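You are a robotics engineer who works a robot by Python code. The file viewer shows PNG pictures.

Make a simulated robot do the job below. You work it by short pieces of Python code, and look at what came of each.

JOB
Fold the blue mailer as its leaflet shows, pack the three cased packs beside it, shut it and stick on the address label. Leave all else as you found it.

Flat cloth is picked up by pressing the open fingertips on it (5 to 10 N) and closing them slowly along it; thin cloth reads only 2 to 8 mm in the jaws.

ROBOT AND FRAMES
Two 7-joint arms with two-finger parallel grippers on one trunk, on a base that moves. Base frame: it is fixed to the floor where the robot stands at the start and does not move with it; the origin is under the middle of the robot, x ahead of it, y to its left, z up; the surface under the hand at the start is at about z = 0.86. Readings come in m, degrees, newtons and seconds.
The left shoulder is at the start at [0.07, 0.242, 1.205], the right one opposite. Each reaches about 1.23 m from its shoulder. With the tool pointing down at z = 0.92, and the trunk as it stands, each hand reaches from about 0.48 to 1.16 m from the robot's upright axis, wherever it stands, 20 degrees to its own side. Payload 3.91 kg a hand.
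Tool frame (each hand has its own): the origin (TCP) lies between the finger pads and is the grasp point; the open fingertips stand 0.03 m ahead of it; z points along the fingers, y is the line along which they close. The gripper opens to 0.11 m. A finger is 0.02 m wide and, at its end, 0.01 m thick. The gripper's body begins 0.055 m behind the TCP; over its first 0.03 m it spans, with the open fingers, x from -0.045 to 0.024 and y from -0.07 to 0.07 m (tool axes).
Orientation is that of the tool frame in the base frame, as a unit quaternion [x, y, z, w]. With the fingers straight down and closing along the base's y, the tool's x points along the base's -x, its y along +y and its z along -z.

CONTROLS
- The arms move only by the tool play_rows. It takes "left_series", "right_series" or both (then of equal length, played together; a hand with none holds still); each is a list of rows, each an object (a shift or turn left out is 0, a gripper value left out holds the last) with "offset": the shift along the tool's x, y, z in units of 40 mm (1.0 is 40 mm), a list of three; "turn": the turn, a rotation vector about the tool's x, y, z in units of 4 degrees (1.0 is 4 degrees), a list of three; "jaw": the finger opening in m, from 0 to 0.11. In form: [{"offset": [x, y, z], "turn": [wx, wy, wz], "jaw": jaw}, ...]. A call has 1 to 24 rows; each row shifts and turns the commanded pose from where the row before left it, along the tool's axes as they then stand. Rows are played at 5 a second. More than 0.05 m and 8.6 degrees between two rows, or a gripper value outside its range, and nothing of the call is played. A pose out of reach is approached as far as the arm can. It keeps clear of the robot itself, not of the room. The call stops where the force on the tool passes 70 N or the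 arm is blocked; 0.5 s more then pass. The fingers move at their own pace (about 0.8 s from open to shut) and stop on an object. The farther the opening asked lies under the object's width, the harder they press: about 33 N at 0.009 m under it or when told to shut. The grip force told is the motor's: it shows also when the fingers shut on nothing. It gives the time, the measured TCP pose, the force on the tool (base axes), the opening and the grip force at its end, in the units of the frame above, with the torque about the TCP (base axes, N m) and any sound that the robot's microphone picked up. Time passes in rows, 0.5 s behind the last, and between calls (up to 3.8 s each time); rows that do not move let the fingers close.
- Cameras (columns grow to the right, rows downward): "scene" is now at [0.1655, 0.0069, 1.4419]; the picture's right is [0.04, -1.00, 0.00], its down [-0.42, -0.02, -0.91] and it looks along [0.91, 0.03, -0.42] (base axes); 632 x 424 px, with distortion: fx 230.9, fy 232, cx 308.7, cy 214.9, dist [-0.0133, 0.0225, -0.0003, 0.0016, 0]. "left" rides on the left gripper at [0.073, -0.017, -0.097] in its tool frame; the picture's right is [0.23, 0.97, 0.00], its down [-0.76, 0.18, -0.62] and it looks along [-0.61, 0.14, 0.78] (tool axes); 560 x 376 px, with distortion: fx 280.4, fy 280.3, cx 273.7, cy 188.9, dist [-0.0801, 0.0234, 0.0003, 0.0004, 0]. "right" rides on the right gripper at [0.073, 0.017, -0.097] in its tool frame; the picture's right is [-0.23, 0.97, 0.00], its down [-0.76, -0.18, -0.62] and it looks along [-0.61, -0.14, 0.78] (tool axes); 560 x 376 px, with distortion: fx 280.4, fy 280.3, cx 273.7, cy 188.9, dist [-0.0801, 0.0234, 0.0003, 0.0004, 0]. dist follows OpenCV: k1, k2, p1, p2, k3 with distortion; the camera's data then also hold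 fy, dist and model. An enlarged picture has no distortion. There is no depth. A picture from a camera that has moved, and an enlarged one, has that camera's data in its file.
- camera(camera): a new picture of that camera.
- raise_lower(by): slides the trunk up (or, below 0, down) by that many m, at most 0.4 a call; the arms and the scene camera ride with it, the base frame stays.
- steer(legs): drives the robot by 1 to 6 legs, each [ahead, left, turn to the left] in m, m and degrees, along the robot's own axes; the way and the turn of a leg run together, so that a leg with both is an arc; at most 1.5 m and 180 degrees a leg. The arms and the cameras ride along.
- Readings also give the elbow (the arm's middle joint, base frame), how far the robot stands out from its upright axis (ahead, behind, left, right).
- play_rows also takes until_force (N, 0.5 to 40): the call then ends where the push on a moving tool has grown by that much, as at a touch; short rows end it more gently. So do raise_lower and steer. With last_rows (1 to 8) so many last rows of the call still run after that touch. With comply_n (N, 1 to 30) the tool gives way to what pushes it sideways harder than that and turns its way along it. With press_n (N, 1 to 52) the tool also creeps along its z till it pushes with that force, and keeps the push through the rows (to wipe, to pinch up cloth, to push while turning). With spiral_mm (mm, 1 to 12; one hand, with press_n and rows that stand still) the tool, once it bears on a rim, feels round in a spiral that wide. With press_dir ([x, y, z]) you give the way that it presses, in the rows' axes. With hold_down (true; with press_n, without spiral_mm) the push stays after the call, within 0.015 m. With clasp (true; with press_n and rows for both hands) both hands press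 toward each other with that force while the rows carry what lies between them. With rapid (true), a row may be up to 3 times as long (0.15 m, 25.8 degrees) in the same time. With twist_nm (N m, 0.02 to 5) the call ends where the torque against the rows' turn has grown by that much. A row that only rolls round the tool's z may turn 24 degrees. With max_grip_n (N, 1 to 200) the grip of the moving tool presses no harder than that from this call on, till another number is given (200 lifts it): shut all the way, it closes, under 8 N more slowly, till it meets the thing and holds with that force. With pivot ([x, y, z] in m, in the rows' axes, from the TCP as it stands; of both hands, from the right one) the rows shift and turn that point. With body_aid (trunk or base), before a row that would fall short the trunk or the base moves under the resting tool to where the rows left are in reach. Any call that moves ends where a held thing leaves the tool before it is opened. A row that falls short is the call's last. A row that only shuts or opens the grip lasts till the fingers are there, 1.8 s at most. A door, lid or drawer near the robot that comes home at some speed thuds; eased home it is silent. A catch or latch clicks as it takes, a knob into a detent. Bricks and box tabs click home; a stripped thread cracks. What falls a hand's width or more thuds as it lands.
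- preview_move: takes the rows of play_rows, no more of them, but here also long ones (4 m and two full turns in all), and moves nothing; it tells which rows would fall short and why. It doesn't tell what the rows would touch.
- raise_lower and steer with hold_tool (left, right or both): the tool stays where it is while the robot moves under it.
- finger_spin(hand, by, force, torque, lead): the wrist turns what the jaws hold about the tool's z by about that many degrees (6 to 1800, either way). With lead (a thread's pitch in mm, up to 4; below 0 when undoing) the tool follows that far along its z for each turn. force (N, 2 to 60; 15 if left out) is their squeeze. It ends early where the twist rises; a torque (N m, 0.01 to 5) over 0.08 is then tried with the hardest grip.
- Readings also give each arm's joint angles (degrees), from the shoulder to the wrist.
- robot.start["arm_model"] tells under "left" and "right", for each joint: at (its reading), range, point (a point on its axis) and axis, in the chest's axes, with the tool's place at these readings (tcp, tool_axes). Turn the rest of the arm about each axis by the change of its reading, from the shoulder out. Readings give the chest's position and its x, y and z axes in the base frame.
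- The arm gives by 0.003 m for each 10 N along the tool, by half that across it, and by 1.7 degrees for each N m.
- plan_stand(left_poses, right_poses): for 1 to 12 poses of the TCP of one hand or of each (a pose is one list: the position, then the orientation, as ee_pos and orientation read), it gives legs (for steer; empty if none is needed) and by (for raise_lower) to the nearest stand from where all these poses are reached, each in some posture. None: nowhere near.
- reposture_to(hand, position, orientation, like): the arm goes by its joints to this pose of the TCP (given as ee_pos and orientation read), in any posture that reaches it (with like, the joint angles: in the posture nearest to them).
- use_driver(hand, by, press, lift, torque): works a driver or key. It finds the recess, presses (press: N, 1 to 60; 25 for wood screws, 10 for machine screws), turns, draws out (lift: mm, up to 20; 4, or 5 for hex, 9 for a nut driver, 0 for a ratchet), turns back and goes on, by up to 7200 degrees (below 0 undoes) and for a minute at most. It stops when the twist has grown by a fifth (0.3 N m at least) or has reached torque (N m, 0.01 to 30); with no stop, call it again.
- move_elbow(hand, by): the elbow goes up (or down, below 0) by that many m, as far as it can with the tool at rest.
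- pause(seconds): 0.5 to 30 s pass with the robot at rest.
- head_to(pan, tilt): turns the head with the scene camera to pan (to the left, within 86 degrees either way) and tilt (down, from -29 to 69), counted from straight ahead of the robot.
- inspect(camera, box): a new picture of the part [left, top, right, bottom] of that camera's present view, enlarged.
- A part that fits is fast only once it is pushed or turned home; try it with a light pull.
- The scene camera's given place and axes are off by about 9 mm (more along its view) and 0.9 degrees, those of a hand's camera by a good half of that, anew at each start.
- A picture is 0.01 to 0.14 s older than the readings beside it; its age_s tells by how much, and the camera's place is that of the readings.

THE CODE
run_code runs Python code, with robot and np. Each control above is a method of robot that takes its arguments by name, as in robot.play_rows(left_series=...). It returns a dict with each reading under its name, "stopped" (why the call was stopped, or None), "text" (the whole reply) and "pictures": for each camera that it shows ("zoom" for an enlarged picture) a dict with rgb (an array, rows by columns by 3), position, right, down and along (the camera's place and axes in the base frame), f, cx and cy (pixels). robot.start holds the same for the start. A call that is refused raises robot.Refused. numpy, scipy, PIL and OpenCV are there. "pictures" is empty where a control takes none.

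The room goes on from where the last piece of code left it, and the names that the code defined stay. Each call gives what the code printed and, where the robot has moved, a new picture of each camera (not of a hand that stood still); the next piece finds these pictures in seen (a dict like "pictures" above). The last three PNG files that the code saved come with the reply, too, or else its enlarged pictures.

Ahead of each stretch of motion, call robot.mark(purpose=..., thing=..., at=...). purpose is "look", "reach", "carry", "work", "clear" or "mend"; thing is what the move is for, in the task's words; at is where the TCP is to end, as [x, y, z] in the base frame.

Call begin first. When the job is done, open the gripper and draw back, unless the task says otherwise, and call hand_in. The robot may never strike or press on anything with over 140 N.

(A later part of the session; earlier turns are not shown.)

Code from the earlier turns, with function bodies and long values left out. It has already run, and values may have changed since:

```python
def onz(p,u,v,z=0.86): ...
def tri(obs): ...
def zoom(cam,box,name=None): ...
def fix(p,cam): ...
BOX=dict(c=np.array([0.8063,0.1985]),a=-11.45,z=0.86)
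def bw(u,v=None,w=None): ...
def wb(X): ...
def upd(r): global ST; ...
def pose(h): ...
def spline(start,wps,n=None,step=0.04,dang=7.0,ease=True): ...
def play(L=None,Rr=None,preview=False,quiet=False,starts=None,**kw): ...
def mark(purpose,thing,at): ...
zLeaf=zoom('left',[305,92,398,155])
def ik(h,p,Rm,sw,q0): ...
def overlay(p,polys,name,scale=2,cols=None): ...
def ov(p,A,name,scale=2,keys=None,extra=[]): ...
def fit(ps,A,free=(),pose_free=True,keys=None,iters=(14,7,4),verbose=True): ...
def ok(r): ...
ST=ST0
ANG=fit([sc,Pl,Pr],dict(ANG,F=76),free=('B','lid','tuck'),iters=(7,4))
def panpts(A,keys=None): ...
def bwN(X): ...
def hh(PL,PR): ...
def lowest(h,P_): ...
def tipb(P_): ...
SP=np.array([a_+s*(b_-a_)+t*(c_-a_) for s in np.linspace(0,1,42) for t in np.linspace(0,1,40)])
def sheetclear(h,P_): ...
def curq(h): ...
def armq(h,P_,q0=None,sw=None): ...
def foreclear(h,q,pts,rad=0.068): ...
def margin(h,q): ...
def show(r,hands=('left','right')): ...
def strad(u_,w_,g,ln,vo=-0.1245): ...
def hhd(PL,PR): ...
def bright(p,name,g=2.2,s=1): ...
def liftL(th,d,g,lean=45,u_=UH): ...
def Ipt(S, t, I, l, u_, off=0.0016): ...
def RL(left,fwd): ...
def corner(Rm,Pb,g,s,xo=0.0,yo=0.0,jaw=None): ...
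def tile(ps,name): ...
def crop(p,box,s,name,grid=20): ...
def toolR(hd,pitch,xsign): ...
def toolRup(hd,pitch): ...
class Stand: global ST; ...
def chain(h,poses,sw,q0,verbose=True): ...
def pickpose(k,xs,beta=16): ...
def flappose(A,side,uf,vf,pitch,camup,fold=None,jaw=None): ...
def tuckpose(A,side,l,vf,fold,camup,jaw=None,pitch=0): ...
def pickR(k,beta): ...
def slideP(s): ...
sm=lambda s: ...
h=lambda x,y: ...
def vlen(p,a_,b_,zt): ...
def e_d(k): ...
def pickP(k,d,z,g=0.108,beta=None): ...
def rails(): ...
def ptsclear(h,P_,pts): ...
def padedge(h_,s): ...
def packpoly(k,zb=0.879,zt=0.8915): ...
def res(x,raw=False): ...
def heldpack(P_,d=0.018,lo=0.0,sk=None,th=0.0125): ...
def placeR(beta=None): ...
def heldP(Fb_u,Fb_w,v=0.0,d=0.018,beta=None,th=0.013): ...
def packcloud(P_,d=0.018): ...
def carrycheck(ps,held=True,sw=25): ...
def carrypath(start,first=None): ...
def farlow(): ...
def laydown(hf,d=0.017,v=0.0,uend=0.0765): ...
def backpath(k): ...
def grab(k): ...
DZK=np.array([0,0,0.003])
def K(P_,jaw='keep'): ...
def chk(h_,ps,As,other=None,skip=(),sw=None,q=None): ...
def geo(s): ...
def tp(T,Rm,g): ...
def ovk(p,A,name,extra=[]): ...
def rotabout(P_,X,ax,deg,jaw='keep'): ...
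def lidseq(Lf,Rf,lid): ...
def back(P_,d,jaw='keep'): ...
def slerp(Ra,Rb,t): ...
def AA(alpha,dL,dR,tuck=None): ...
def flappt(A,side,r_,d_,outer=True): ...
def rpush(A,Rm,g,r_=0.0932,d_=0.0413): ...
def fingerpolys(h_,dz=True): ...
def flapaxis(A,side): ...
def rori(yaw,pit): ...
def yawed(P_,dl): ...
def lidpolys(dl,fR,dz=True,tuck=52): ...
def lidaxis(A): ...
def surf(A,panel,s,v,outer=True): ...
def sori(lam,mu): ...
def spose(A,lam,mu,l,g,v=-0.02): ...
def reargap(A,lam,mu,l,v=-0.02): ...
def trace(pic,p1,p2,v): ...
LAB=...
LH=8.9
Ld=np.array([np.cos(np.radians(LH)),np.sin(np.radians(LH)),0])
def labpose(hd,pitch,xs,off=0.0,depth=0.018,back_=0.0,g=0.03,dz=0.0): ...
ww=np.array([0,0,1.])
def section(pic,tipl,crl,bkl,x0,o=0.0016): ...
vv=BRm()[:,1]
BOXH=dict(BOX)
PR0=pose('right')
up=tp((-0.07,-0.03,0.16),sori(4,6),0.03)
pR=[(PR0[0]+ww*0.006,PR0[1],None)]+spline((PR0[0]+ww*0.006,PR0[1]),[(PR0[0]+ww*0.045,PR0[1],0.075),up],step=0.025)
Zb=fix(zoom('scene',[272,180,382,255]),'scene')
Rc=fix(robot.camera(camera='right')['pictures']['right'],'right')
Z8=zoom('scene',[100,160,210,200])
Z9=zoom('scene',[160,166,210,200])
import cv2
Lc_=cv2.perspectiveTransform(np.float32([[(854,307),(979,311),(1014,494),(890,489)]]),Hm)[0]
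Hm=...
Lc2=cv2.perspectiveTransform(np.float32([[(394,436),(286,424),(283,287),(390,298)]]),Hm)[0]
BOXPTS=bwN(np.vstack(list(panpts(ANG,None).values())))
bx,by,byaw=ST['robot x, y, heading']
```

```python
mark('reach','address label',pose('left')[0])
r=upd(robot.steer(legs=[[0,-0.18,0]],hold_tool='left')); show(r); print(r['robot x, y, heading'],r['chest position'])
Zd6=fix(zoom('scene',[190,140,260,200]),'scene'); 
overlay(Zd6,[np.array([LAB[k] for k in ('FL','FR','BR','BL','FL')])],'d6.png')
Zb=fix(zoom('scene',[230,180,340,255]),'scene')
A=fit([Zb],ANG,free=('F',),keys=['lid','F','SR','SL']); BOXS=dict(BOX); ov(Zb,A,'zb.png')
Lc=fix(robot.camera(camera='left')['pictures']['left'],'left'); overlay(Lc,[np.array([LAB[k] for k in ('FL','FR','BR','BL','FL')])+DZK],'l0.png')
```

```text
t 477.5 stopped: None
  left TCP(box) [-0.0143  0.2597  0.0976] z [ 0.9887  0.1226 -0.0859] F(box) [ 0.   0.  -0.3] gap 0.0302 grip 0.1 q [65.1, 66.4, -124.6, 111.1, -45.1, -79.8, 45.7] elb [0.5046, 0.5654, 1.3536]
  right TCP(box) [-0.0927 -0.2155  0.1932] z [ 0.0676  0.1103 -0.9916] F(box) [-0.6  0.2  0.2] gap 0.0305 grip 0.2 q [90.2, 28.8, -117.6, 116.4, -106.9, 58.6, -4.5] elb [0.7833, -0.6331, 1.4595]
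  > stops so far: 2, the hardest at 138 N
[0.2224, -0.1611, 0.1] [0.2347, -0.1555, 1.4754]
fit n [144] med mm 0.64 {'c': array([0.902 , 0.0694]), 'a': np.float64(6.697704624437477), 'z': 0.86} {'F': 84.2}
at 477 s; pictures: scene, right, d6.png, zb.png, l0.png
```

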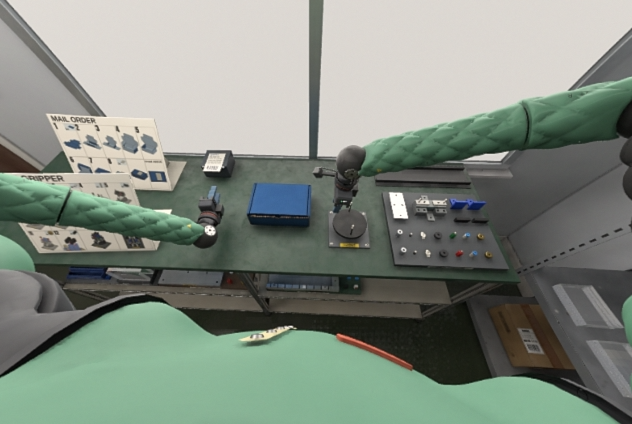

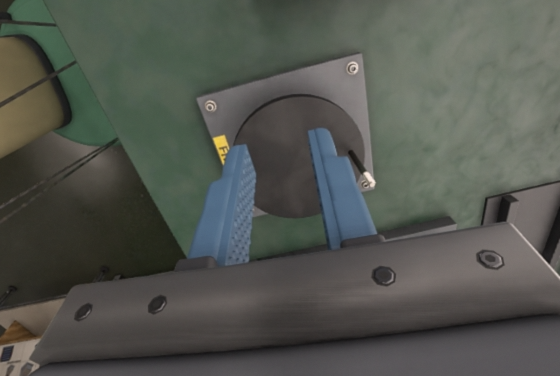

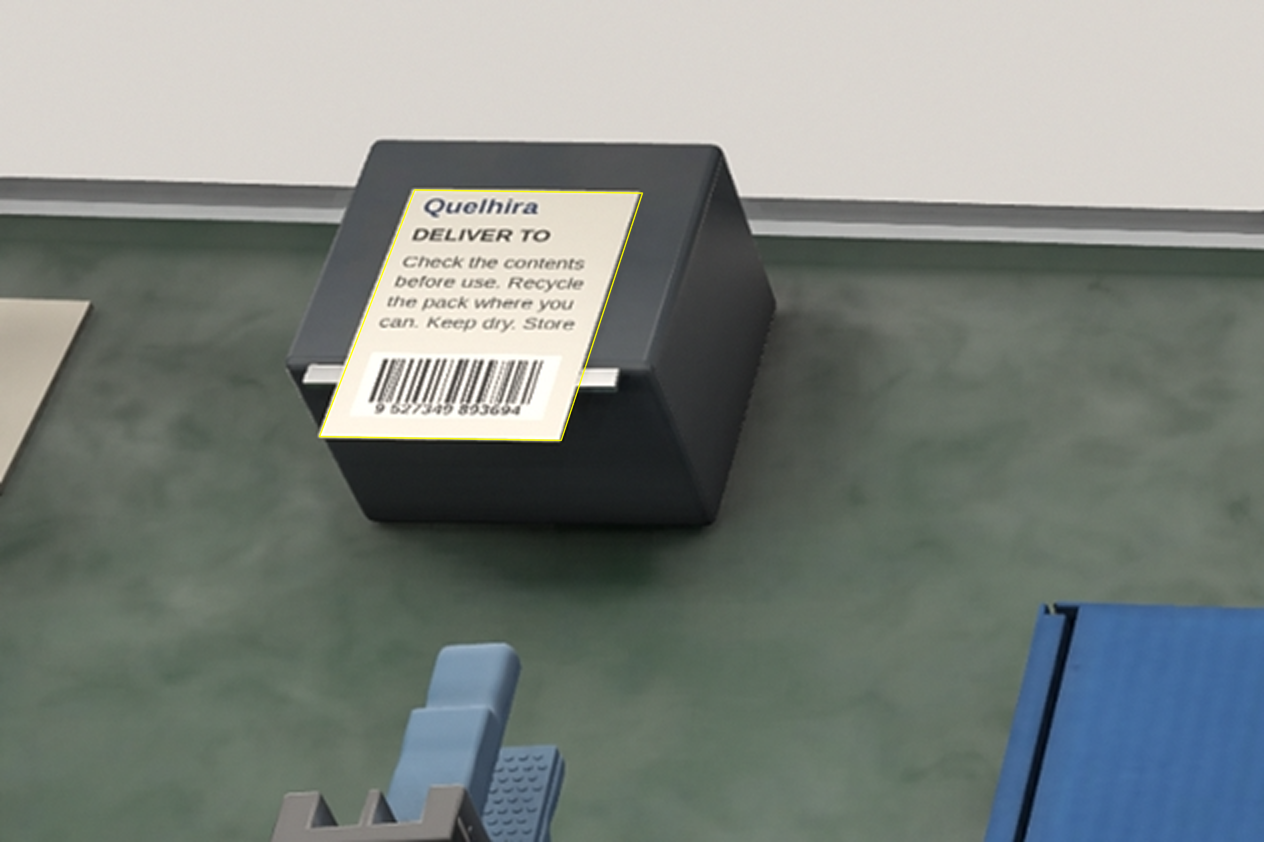

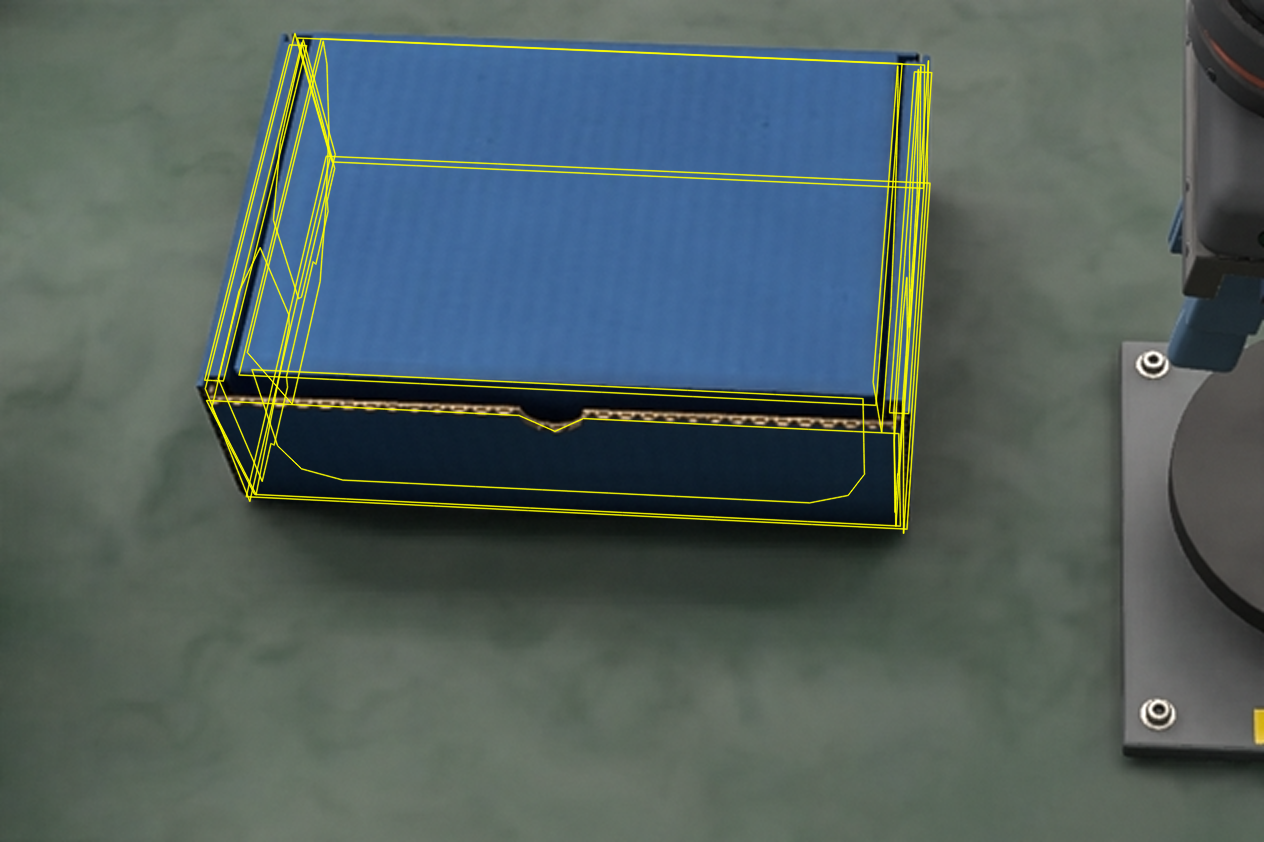

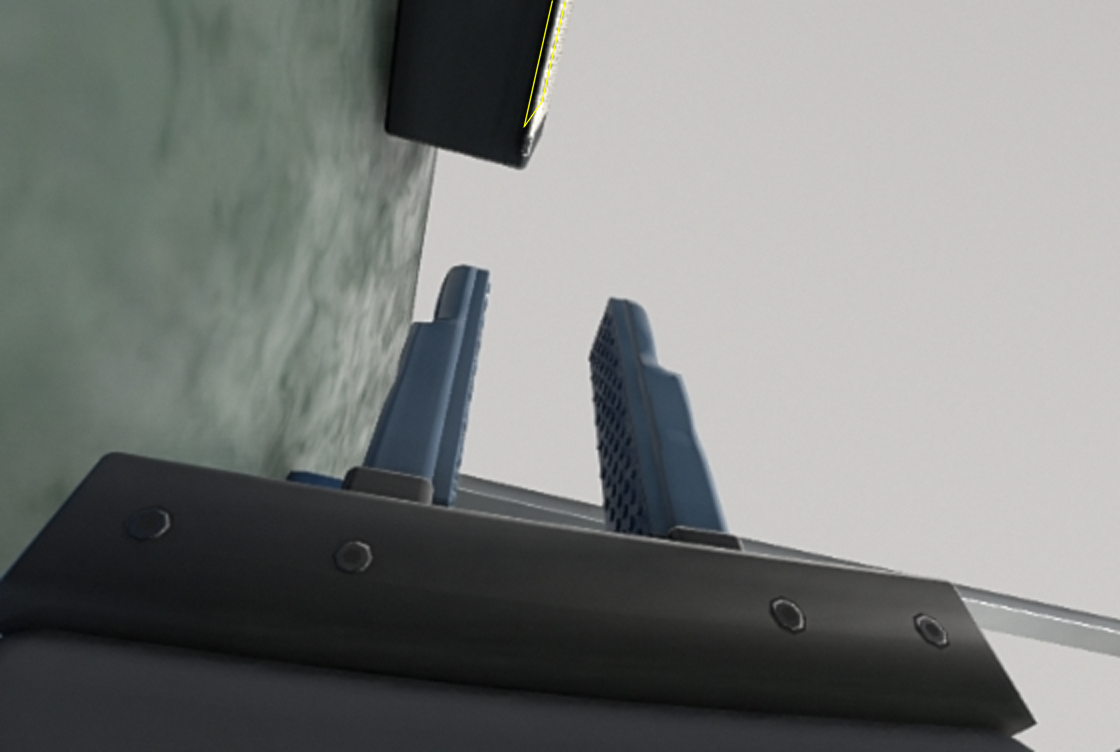

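```python
BOX.update(BOXS); BOXPTS=bwN(np.vstack(list(panpts(ANG,None).values())))
pre=labpose(18,1.5,1,off=0.004,depth=0.016,back_=0.036,g=0.03,dz=0.0015)
pL=spline(pose('left'),[pre],step=0.03)
for p_ in pL: 
    q=armq('left',p_); print(np.round(p_[0],3),ptsclear('left',p_,BOXPTS),lowest('left',p_),foreclear('left',q,SP),sheetclear('left',p_),margin('left',q))
mark('reach','address label',pre[0])
r=ok(play(L=pL,quiet=None)); print(foreclear('left',curq('left'),SP))
LP=np.array([LAB[k] for k in ('FL','FR','BR','BL','FL')])
Lc=fix(robot.camera(camera='left')['pictures']['left'],'left'); overlay(Lc,[LP+DZK],'l0.png')
Zd6=fix(zoom('scene',[195,145,245,195]),'scene'); overlay(Zd6,[LP]+fingerpolys('left'),'d6.png')
```

```text
[0.868 0.332 0.955] {} (np.float64(68.4), np.float64(42.7)) 123 109 23
[0.89  0.346 0.951] {} (np.float64(64.5), np.float64(37.7)) 108 107 23
[0.911 0.359 0.947] {} (np.float64(60.6), np.float64(32.5)) 93 110 24
[0.933 0.373 0.942] {} (np.float64(56.7), np.float64(27.3)) 80 116 25
[0.95  0.384 0.939] {} (np.float64(53.5), np.float64(23.2)) 70 124 25
[0.959 0.39  0.937] {} (np.float64(52.0), np.float64(21.1)) 65 128 26
t 479.1 stopped: None
  left TCP(box) [0.094  0.3112 0.077 ] z [ 0.9794  0.1999 -0.0281] F(box) [-0.6 -0.   1. ] gap 0.0302 grip 0.1 q [65.3, 61.5, -121.2, 95.9, -42.0, -75.0, 51.7] elb [0.5437, 0.5454, 1.3399]
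  > left joints allow a turn about the tool's z of: [230.0, -130.0]
  > stops so far: 2, the hardest at 138 N
70
at 479 s; pictures: scene, left, l0.png, d6.png
```

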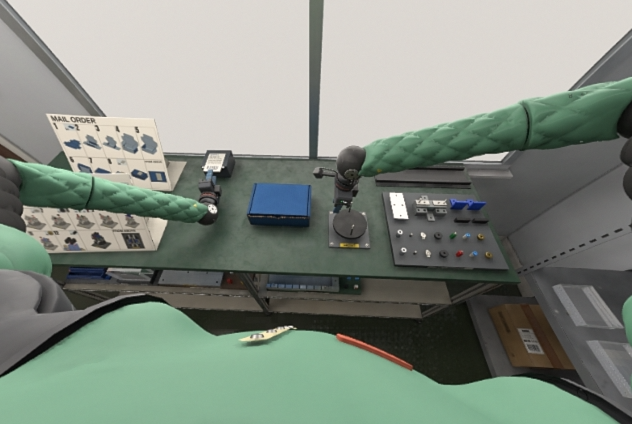

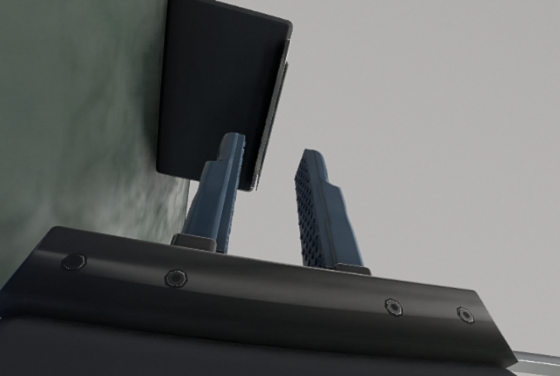

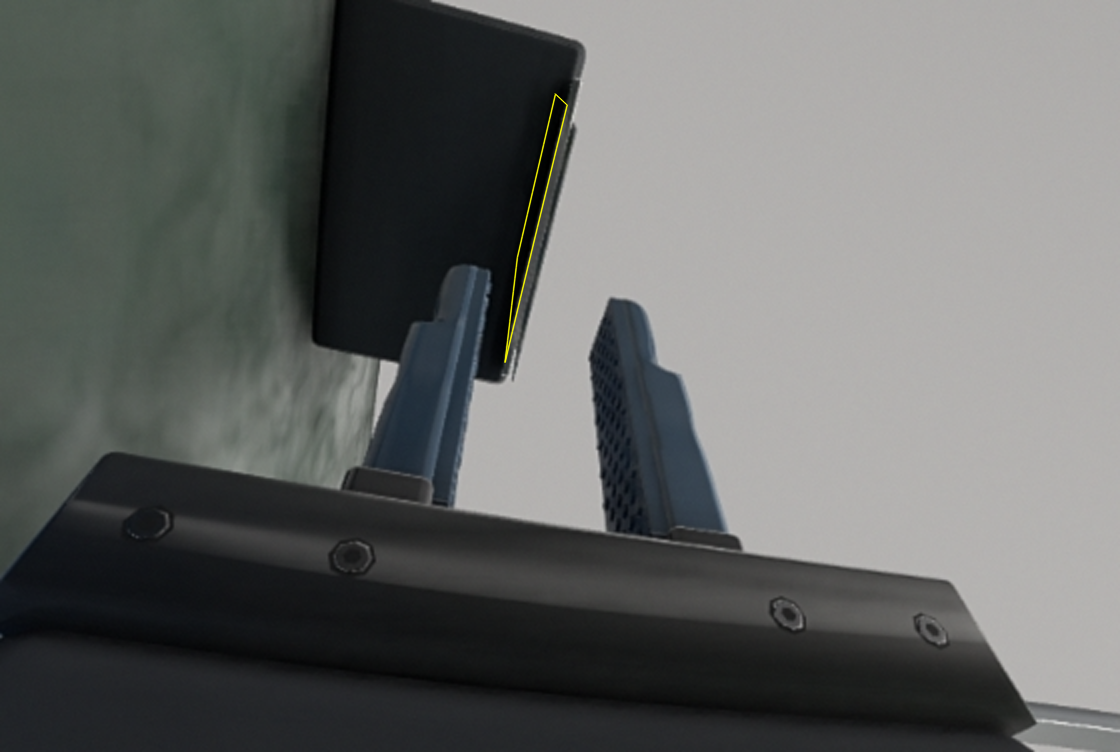

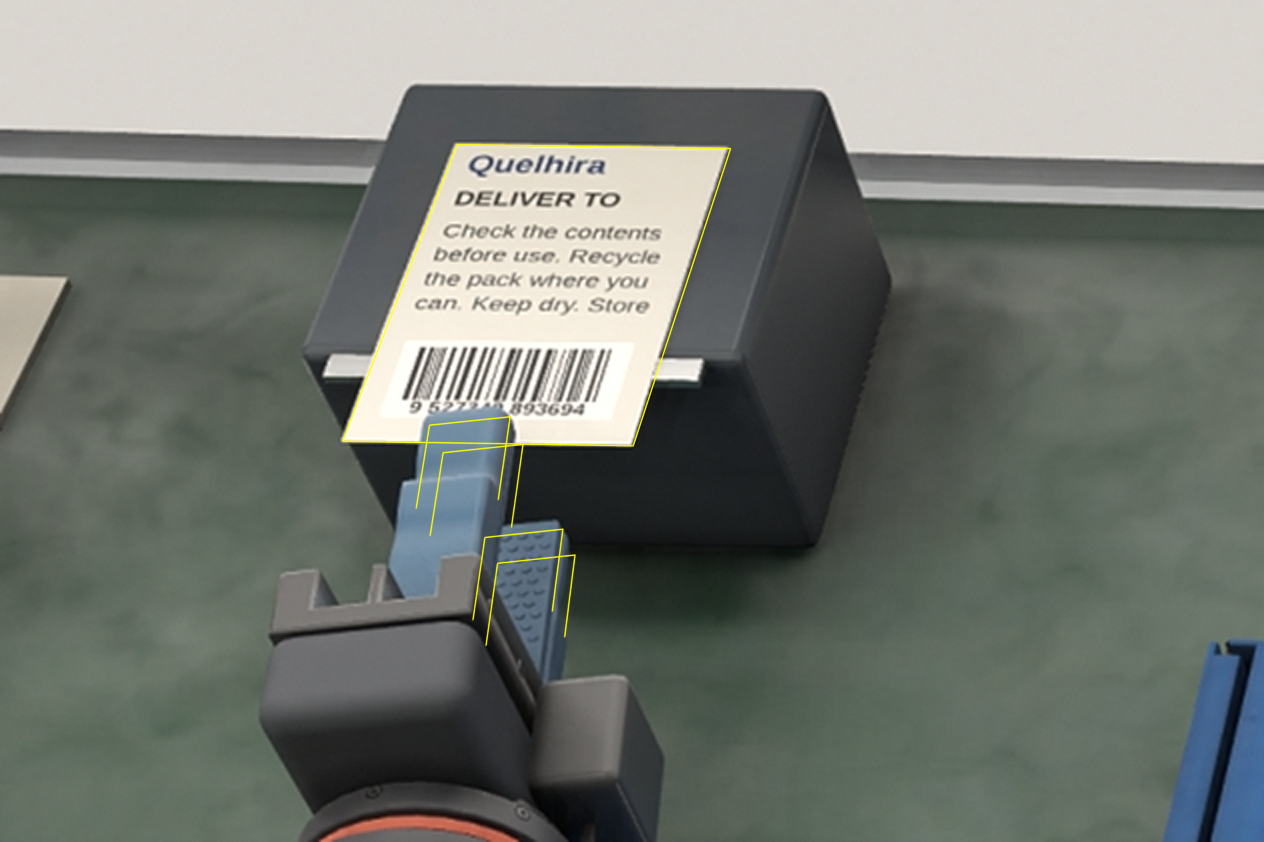

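```python
Zl=fix(zoom('left',[150,20,430,208]),'left')
im=overlay(Zl,[LP+DZK]+fingerpolys('left',dz=False),'l0.png'); bright(Zl,'l1.png',2.0,2)
```

```text
at 479 s; pictures: l0.png, l1.png
```

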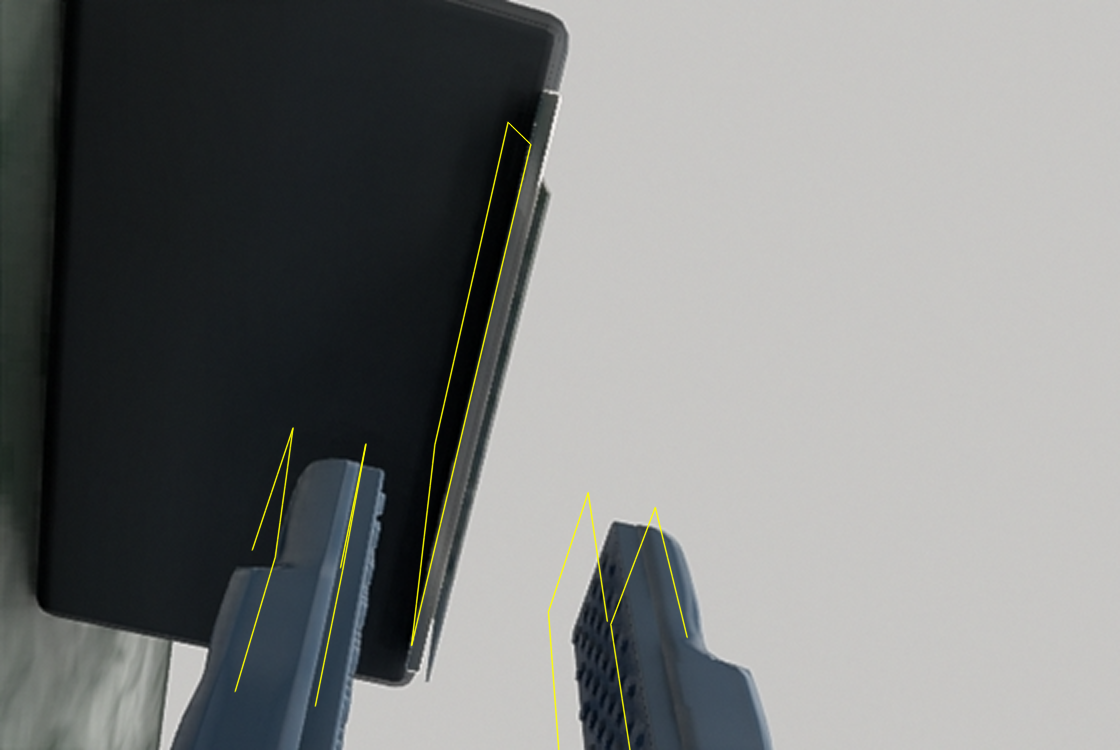

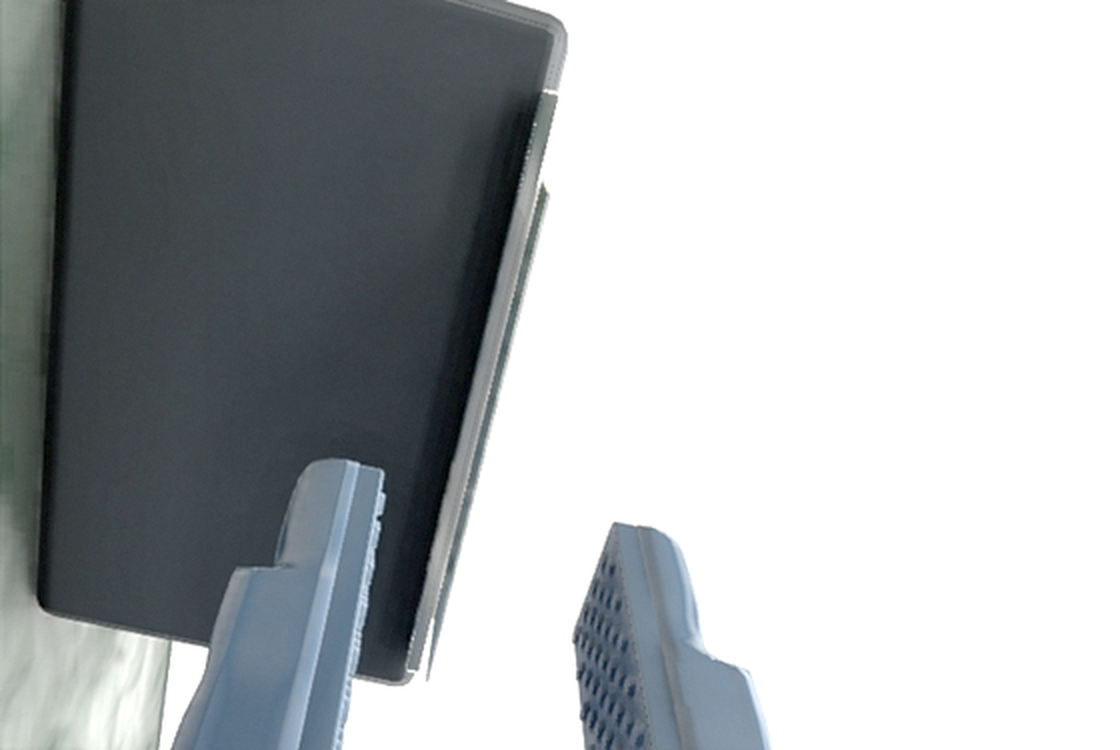

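```python
gp=labpose(18,1.0,1,off=0.002,depth=0.012,g=0.02,dz=0.0003)
pL=spline(pose('left'),[gp],n=4)+[(gp[0],gp[1],0.0)]
mark('reach','address label',gp[0])
r=ok(play(L=pL,quiet=None)); print(r['left_moment'])
Zl=fix(zoom('left',[150,20,430,208]),'left'); bright(Zl,'l1.png',1.6,2)
Zd6=fix(zoom('scene',[195,145,245,195]),'scene'); overlay(Zd6,[LP]+fingerpolys('left'),'d6.png')
```

```text
t 480.6 stopped: None
  left TCP(box) [0.1242 0.3212 0.0765] z [ 0.981   0.1931 -0.0178] F(box) [ 0.8 -0.8  0.3] gap 0.0 grip 32.6 q [65.8, 60.0, -120.9, 91.6, -42.1, -72.4, 53.2] elb [0.5524, 0.5354, 1.3395]
  > left joints allow a turn about the tool's z of: [230.0, -130.0]
  > stops so far: 2, the hardest at 138 N
[0.1, -0.03, 0.0]
at 481 s; pictures: scene, left, l1.png, d6.png
```

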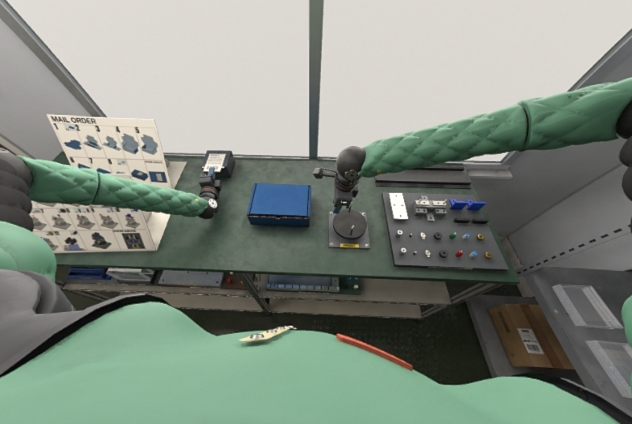

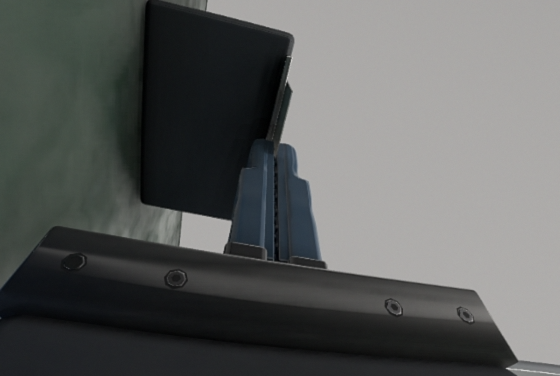

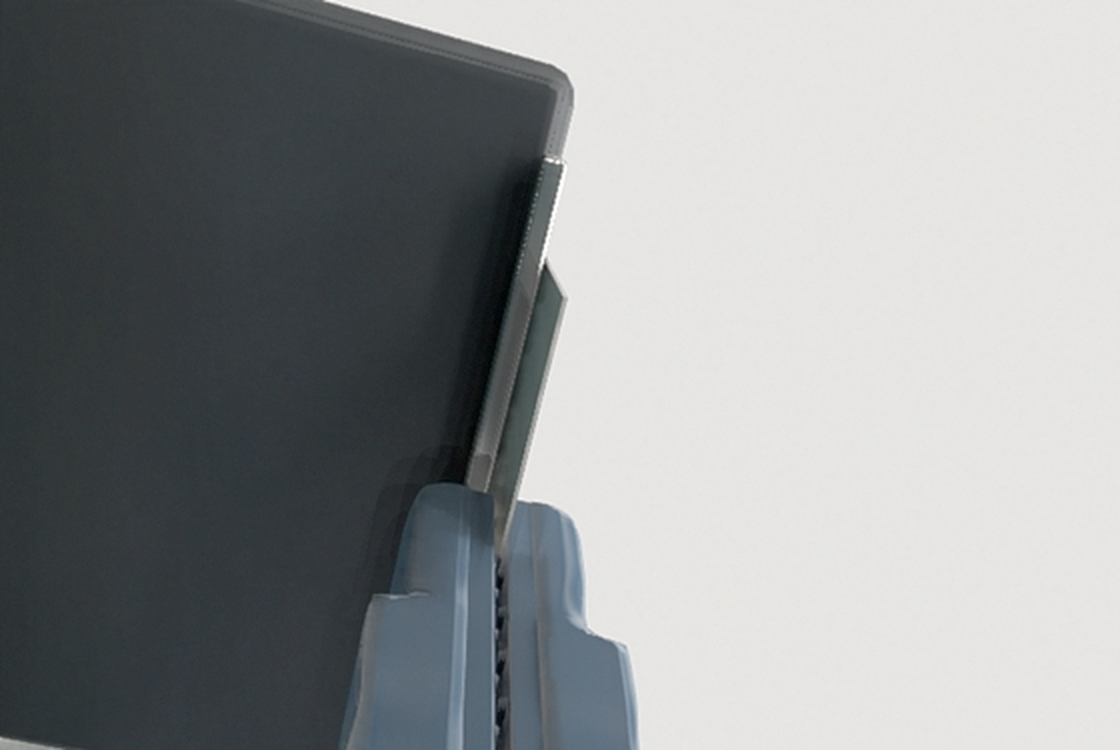

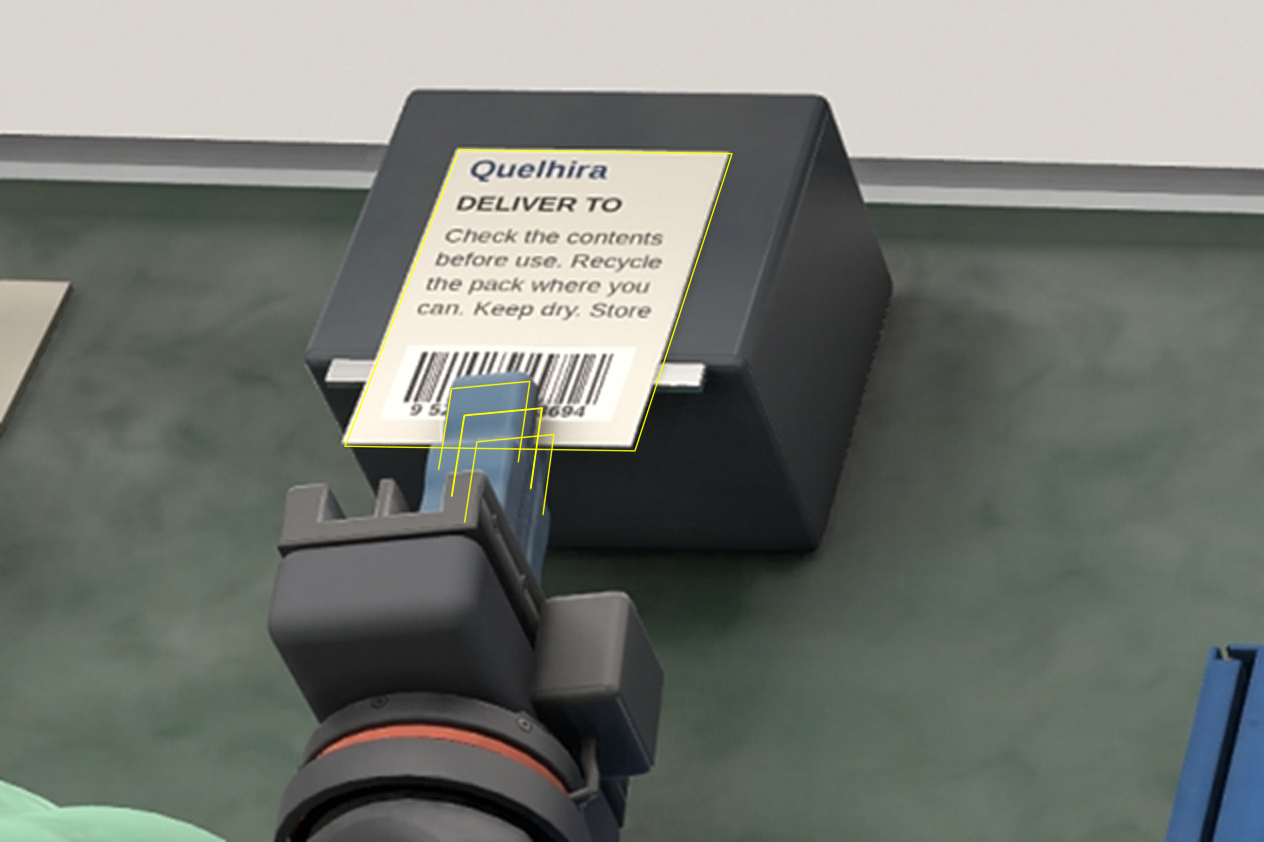

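```python
PL0=pose('left'); LT_=((LP+DZK)-PL0[0])@PL0[1]
d_=-Ld*0.6+ww*0.8
pL=[(PL0[0]+d_*s,PL0[1],None) for s in (0.004,0.009,0.014,0.019,0.024)]
mark('work','address label',pL[-1][0])
r=play(L=pL,until_force=7,quiet=None); print(r['left_moment'])
def labnow(): p,Rm=pose('left'); return LT_@Rm.T+p
Zl=fix(zoom('left',[150,20,430,208]),'left'); bright(Zl,'l1.png',1.4,2)
Zd6=fix(zoom('scene',[195,145,245,195]),'scene'); overlay(Zd6,[labnow()-DZK],'d6.png')
```

```text
t 482.0 stopped: None
  left TCP(box) [0.1108 0.3203 0.094 ] z [ 0.9809  0.1931 -0.0217] F(box) [ 1.4 -0.2  0.3] gap 0.0 grip 32.8 q [66.5, 62.3, -120.5, 95.4, -42.3, -72.7, 51.3] elb [0.5378, 0.5449, 1.3493]
  > left joints allow a turn about the tool's z of: [230.0, -130.0]
  > stops so far: 2, the hardest at 138 N
[-0.02, -0.03, 0.02]
at 482 s; pictures: scene, left, l1.png, d6.png
```

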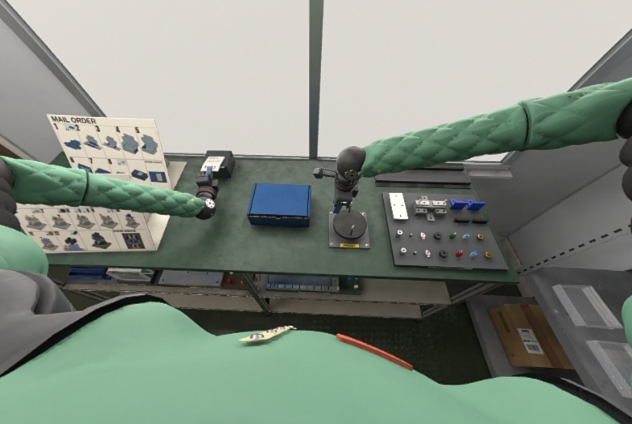

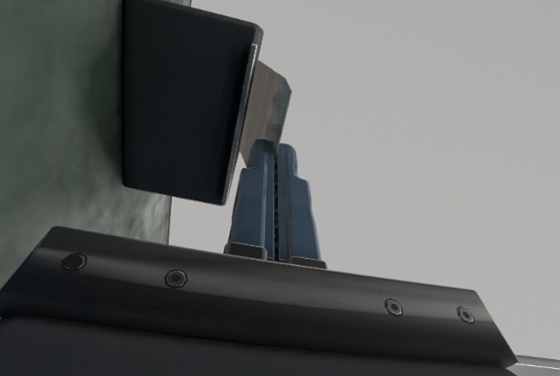

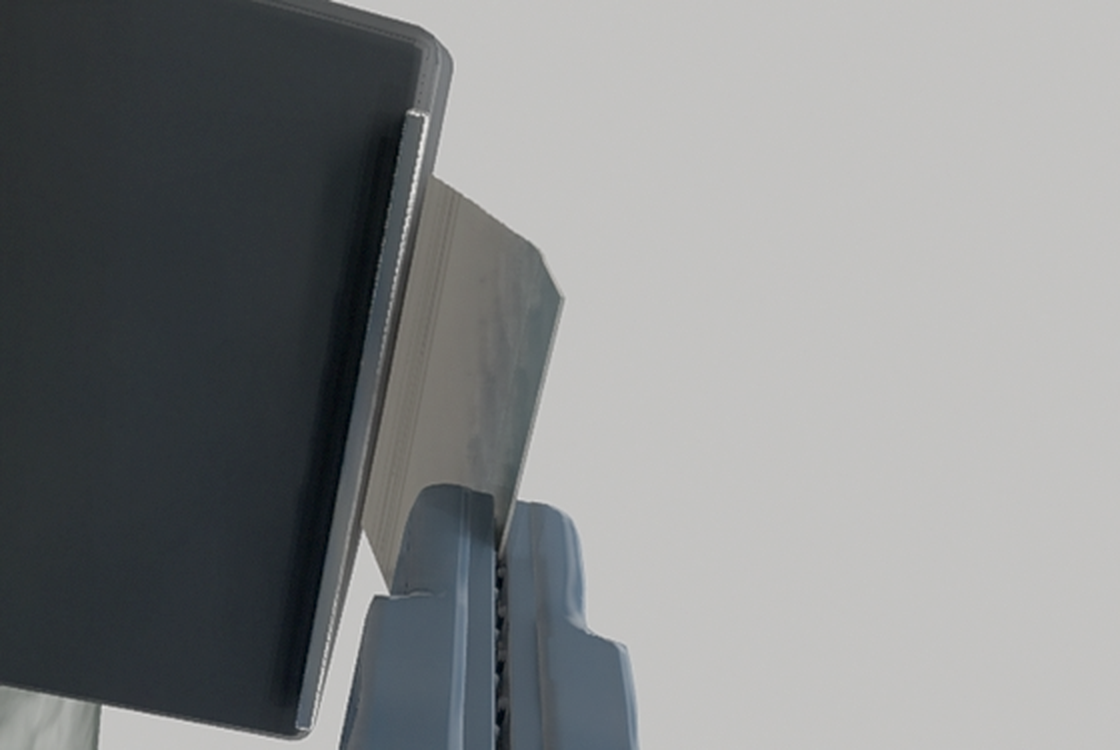

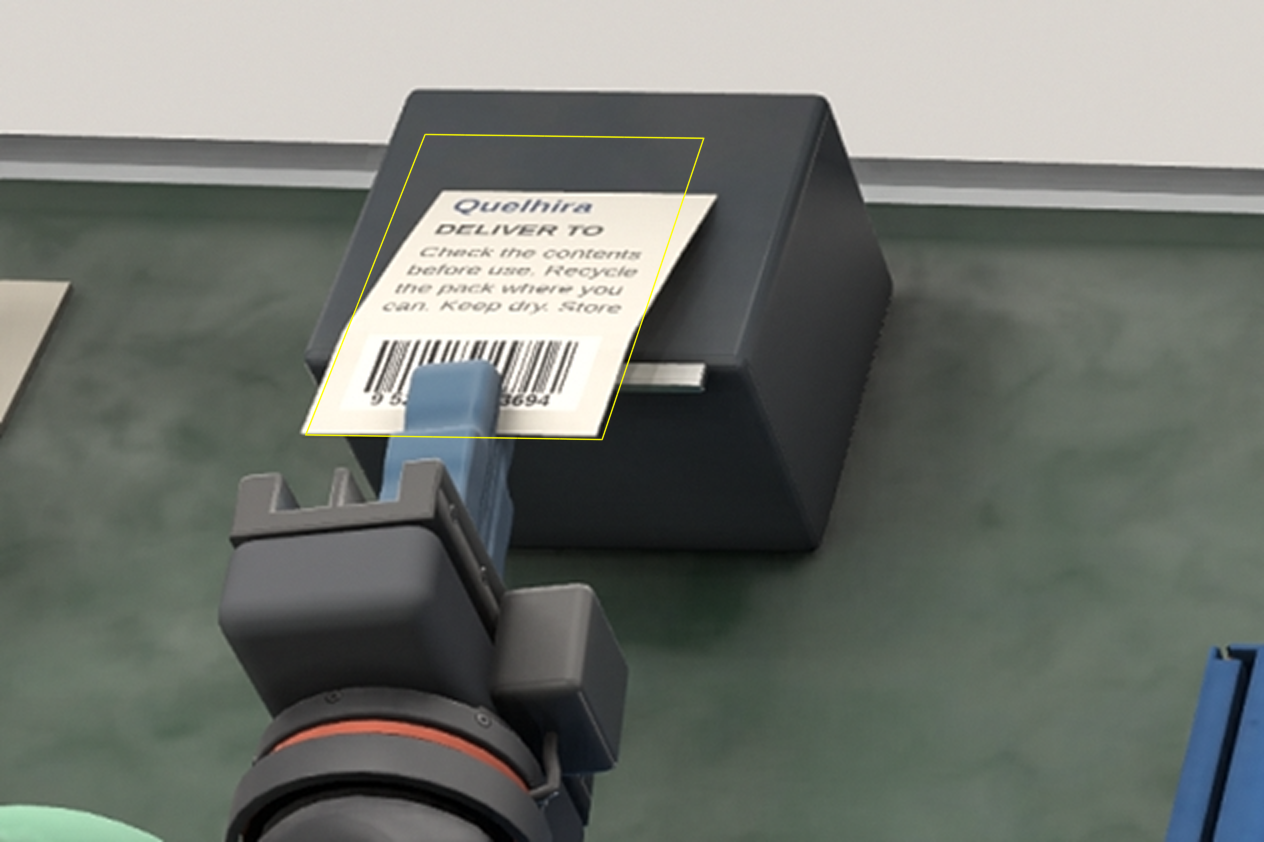

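```python
HDP=BOX['a']+(18-LH)
PL0=pose('left'); PR0=pose('right')
def lpose(u,v,w,pitch,g=0.0):
    Rm=toolR(BOX['a'],pitch,1)@toolR(LH,1.0,1).T@toolR(18,1.0,1)   # pitch about the label's own cross axis
    return tp((u,v,w),Rm,g)
# tip point relative to the label's middle line
tl=np.array([0,0,0.03]); Lax=(LT_[3]+LT_[2]-LT_[0]-LT_[1]); Lax/=np.linalg.norm(Lax); Lcr=(LT_[0]-LT_[1]); Lcr/=np.linalg.norm(Lcr)
print('tip along label',(tl-(LT_[0]+LT_[1])/2)@Lax,'left of middle',(tl-(LT_[0]+LT_[1])/2)@Lcr)
hov=lpose(-0.035,-0.0215,0.175,2)
w1=(PL0[0]+ww*0.04-Ld*0.02-vv*0.005,PL0[1],0.0); w2=tp((0.075,0.25,0.178),slerp(PL0[1],hov[1],0.3),0.0); w3=tp((0.005,0.09,0.185),slerp(PL0[1],hov[1],0.7),0.0)
pL=spline(PL0,[w1,w2,w3,hov],step=0.03)
print(len(pL))
for p_ in pL: 
    q=armq('left',p_); print(tipb(p_),ptsclear('left',p_,BOXPTS),foreclear('left',q,SP),margin('left',q),np.round(q[3:]).astype(int).tolist(),hh(p_,PR0+(0.03,)))
```

```text
tip along label 0.011498203825637682 left of middle -0.0012201485277590614
16
[0.133 0.326 0.109] {} 64 26 [96, -42, -72, 51] 380
[0.12  0.32  0.134] {} 76 23 [100, -41, -73, 49] 368
[0.106 0.306 0.153] {} 93 20 [104, -40, -75, 48] 351
[0.092 0.282 0.17 ] {} 116 17 [108, -38, -78, 46] 326
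[0.078 0.256 0.18 ] {} 137 14 [111, -36, -81, 45] 302
[0.065 0.232 0.183] {} 152 13 [114, -35, -85, 44] 278
[0.053 0.206 0.185] {} 166 11 [116, -34, -88, 43] 252
[0.041 0.178 0.186] {} 177 10 [117, -33, -92, 43] 227
[0.029 0.151 0.187] {} 187 9 [119, -31, -96, 43] 201
[0.018 0.123 0.188] {} 197 8 [120, -29, -99, 43] 177
[0.007 0.095 0.188] {} 207 7 [121, -27, -103, 43] 153
[-0.004  0.067  0.187] {} 217 6 [122, -25, -107, 44] 130
[-0.014  0.04   0.185] {} 230 5 [122, -22, -110, 45] 108
[-0.024  0.012  0.182] {} 246 2 [122, -19, -113, 46] 90
[-0.031 -0.01   0.18 ] {} 256 0 [122, -17, -115, 47] 78
[-0.035 -0.021  0.178] {} 248 0 [122, -18, -115, 45] 72
at 482 s; pictures: none, as the robot has not moved
```

```python
hov=lpose(-0.035,-0.0207,0.172,6)
w2=tp((0.075,0.25,0.178),slerp(PL0[1],hov[1],0.3),0.0); w3=tp((0.005,0.09,0.183),slerp(PL0[1],hov[1],0.7),0.0)
pL=spline(PL0,[w1,w2,w3,hov],step=0.03)
r=play(L=pL,preview=True)
if r['every row is in reach'] in (True,None,'') or 'every row is in reach' in r['text']:
    mark('carry','address label',hov[0])
    r=ok(play(L=pL,quiet=None))
    Zb=fix(zoom('scene',[230,165,340,245]),'scene'); overlay(Zb,[labnow()-DZK],'zb.png')
    Lc=fix(robot.camera(camera='left')['pictures']['left'],'left'); overlay(Lc,[labnow()],'l0.png')
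```

```text
preview 16 every row is in reach
t 485.6 stopped: None
  left TCP(box) [-0.0665 -0.0247  0.1764] z [ 0.9833  0.1585 -0.0899] F(box) [0.3 0.5 0.2] gap 0.0 grip 32.7 q [61.0, 44.6, -114.0, 123.7, -33.3, -105.2, 22.9] elb [0.6391, 0.4389, 1.2692]
  > left joints allow a turn about the tool's z of: [220.0, -210.0]
  > stops so far: 2, the hardest at 138 N
at 486 s; pictures: scene, left, zb.png, l0.png
```

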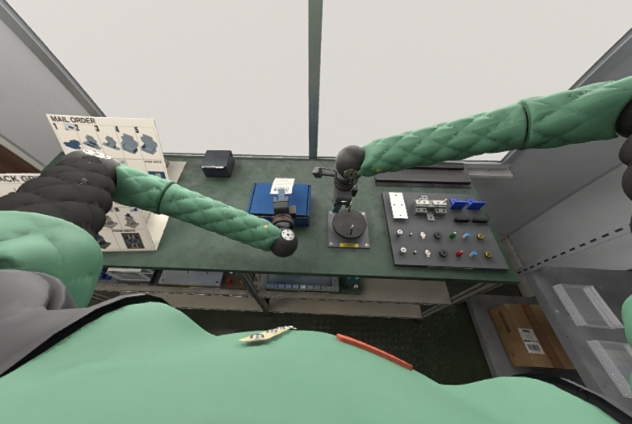

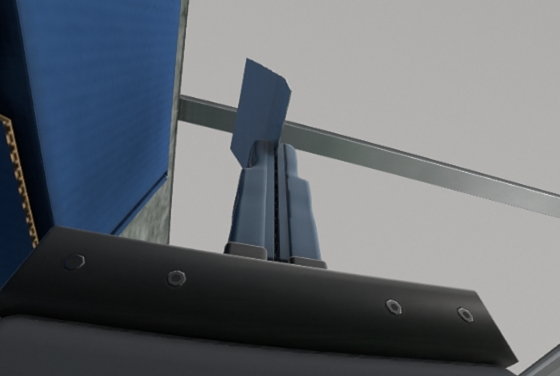

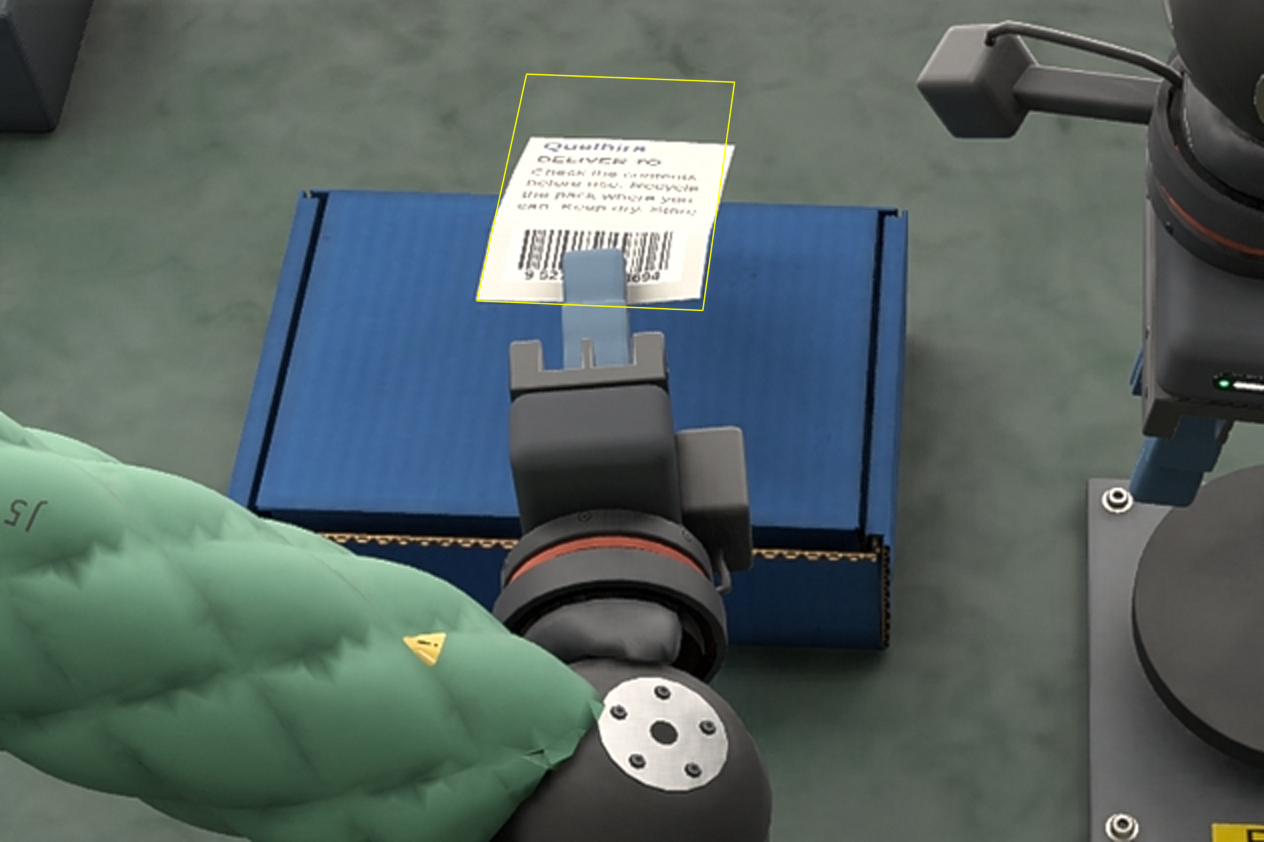

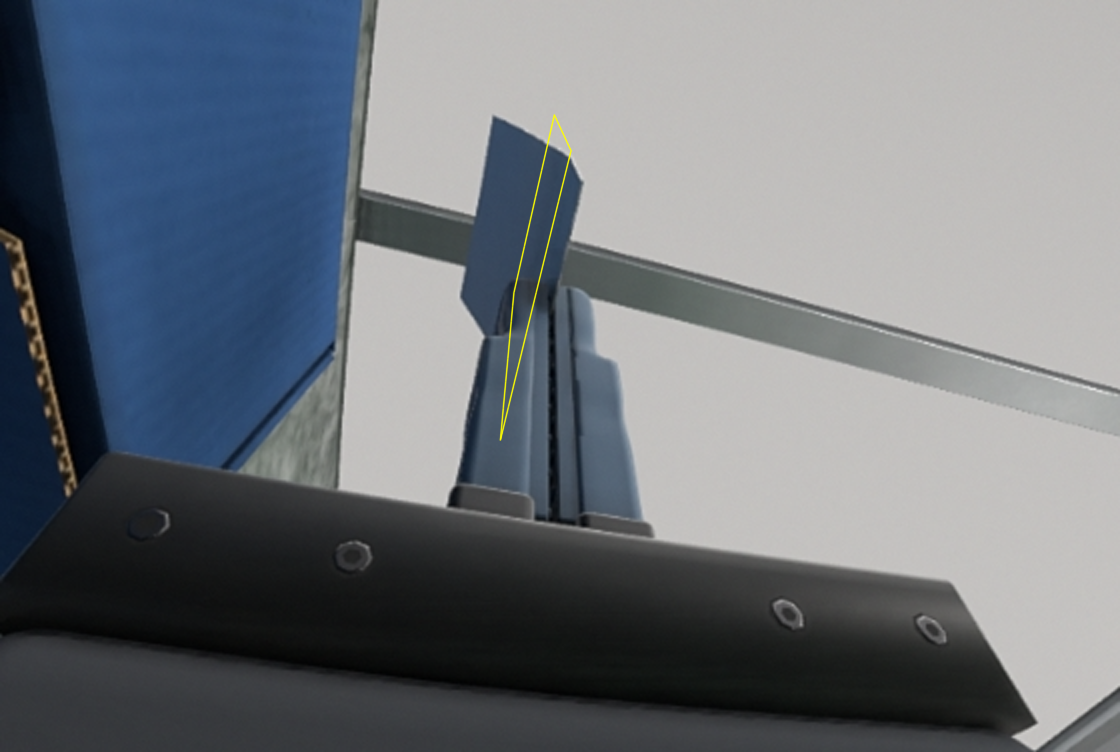

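```python
for nm,px in (('box BL',(304,191)),('box BR',(907,210)),('box FR',(893,538)),('lid BL',(329,191)),('lid BR',(879,208)),('lid FL',(262,508)),('lid FR',(860,527))):
    print(nm,np.round(wb(onz(Zb,*h(*px),0.86+(0.076 if 'F' not in nm or 'box' in nm else 0.0745))),4))
# label's far corners from both cameras (wrist picture shifted by the fingers' own offset)
for nm,ps,pw in (('BL',(531,138),(493-8,116-10)),('BR',(734,146),(461-8,296-10))):
    Lc2=dict(Lc); Lc2['position']=Lc['position']-DZK
    X,e=tri([(Zb,)+h(*ps),(Lc2,)+h(*pw)]); print(nm,np.round(wb(X),4),e)
print(tipb(pose('left')),np.round([wb(x-DZK) for x in labnow()],4))
```

```text
box BL [0.0793 0.122  0.076 ]
box BR [ 0.0826 -0.1196  0.076 ]
box FR [-0.0746 -0.1228  0.076 ]
lid BL [0.0798 0.112  0.076 ]
lid BR [ 0.083  -0.1084  0.076 ]
lid FL [-0.0734  0.1083  0.0745]
lid FR [-0.0695 -0.1105  0.0745]
BL [0.0569 0.0185 0.1357] [0.0015 0.0015]
BR [ 0.0573 -0.0567  0.1355] [0.0008 0.0008]
[-0.037 -0.02   0.174] [[-0.0487  0.0195  0.1695]
 [-0.0486 -0.0571  0.1696]
 [ 0.0657 -0.0567  0.1612]
 [ 0.0656  0.0199  0.1612]
 [-0.0487  0.0195  0.1695]]
at 486 s; pictures: none, as the robot has not moved
```

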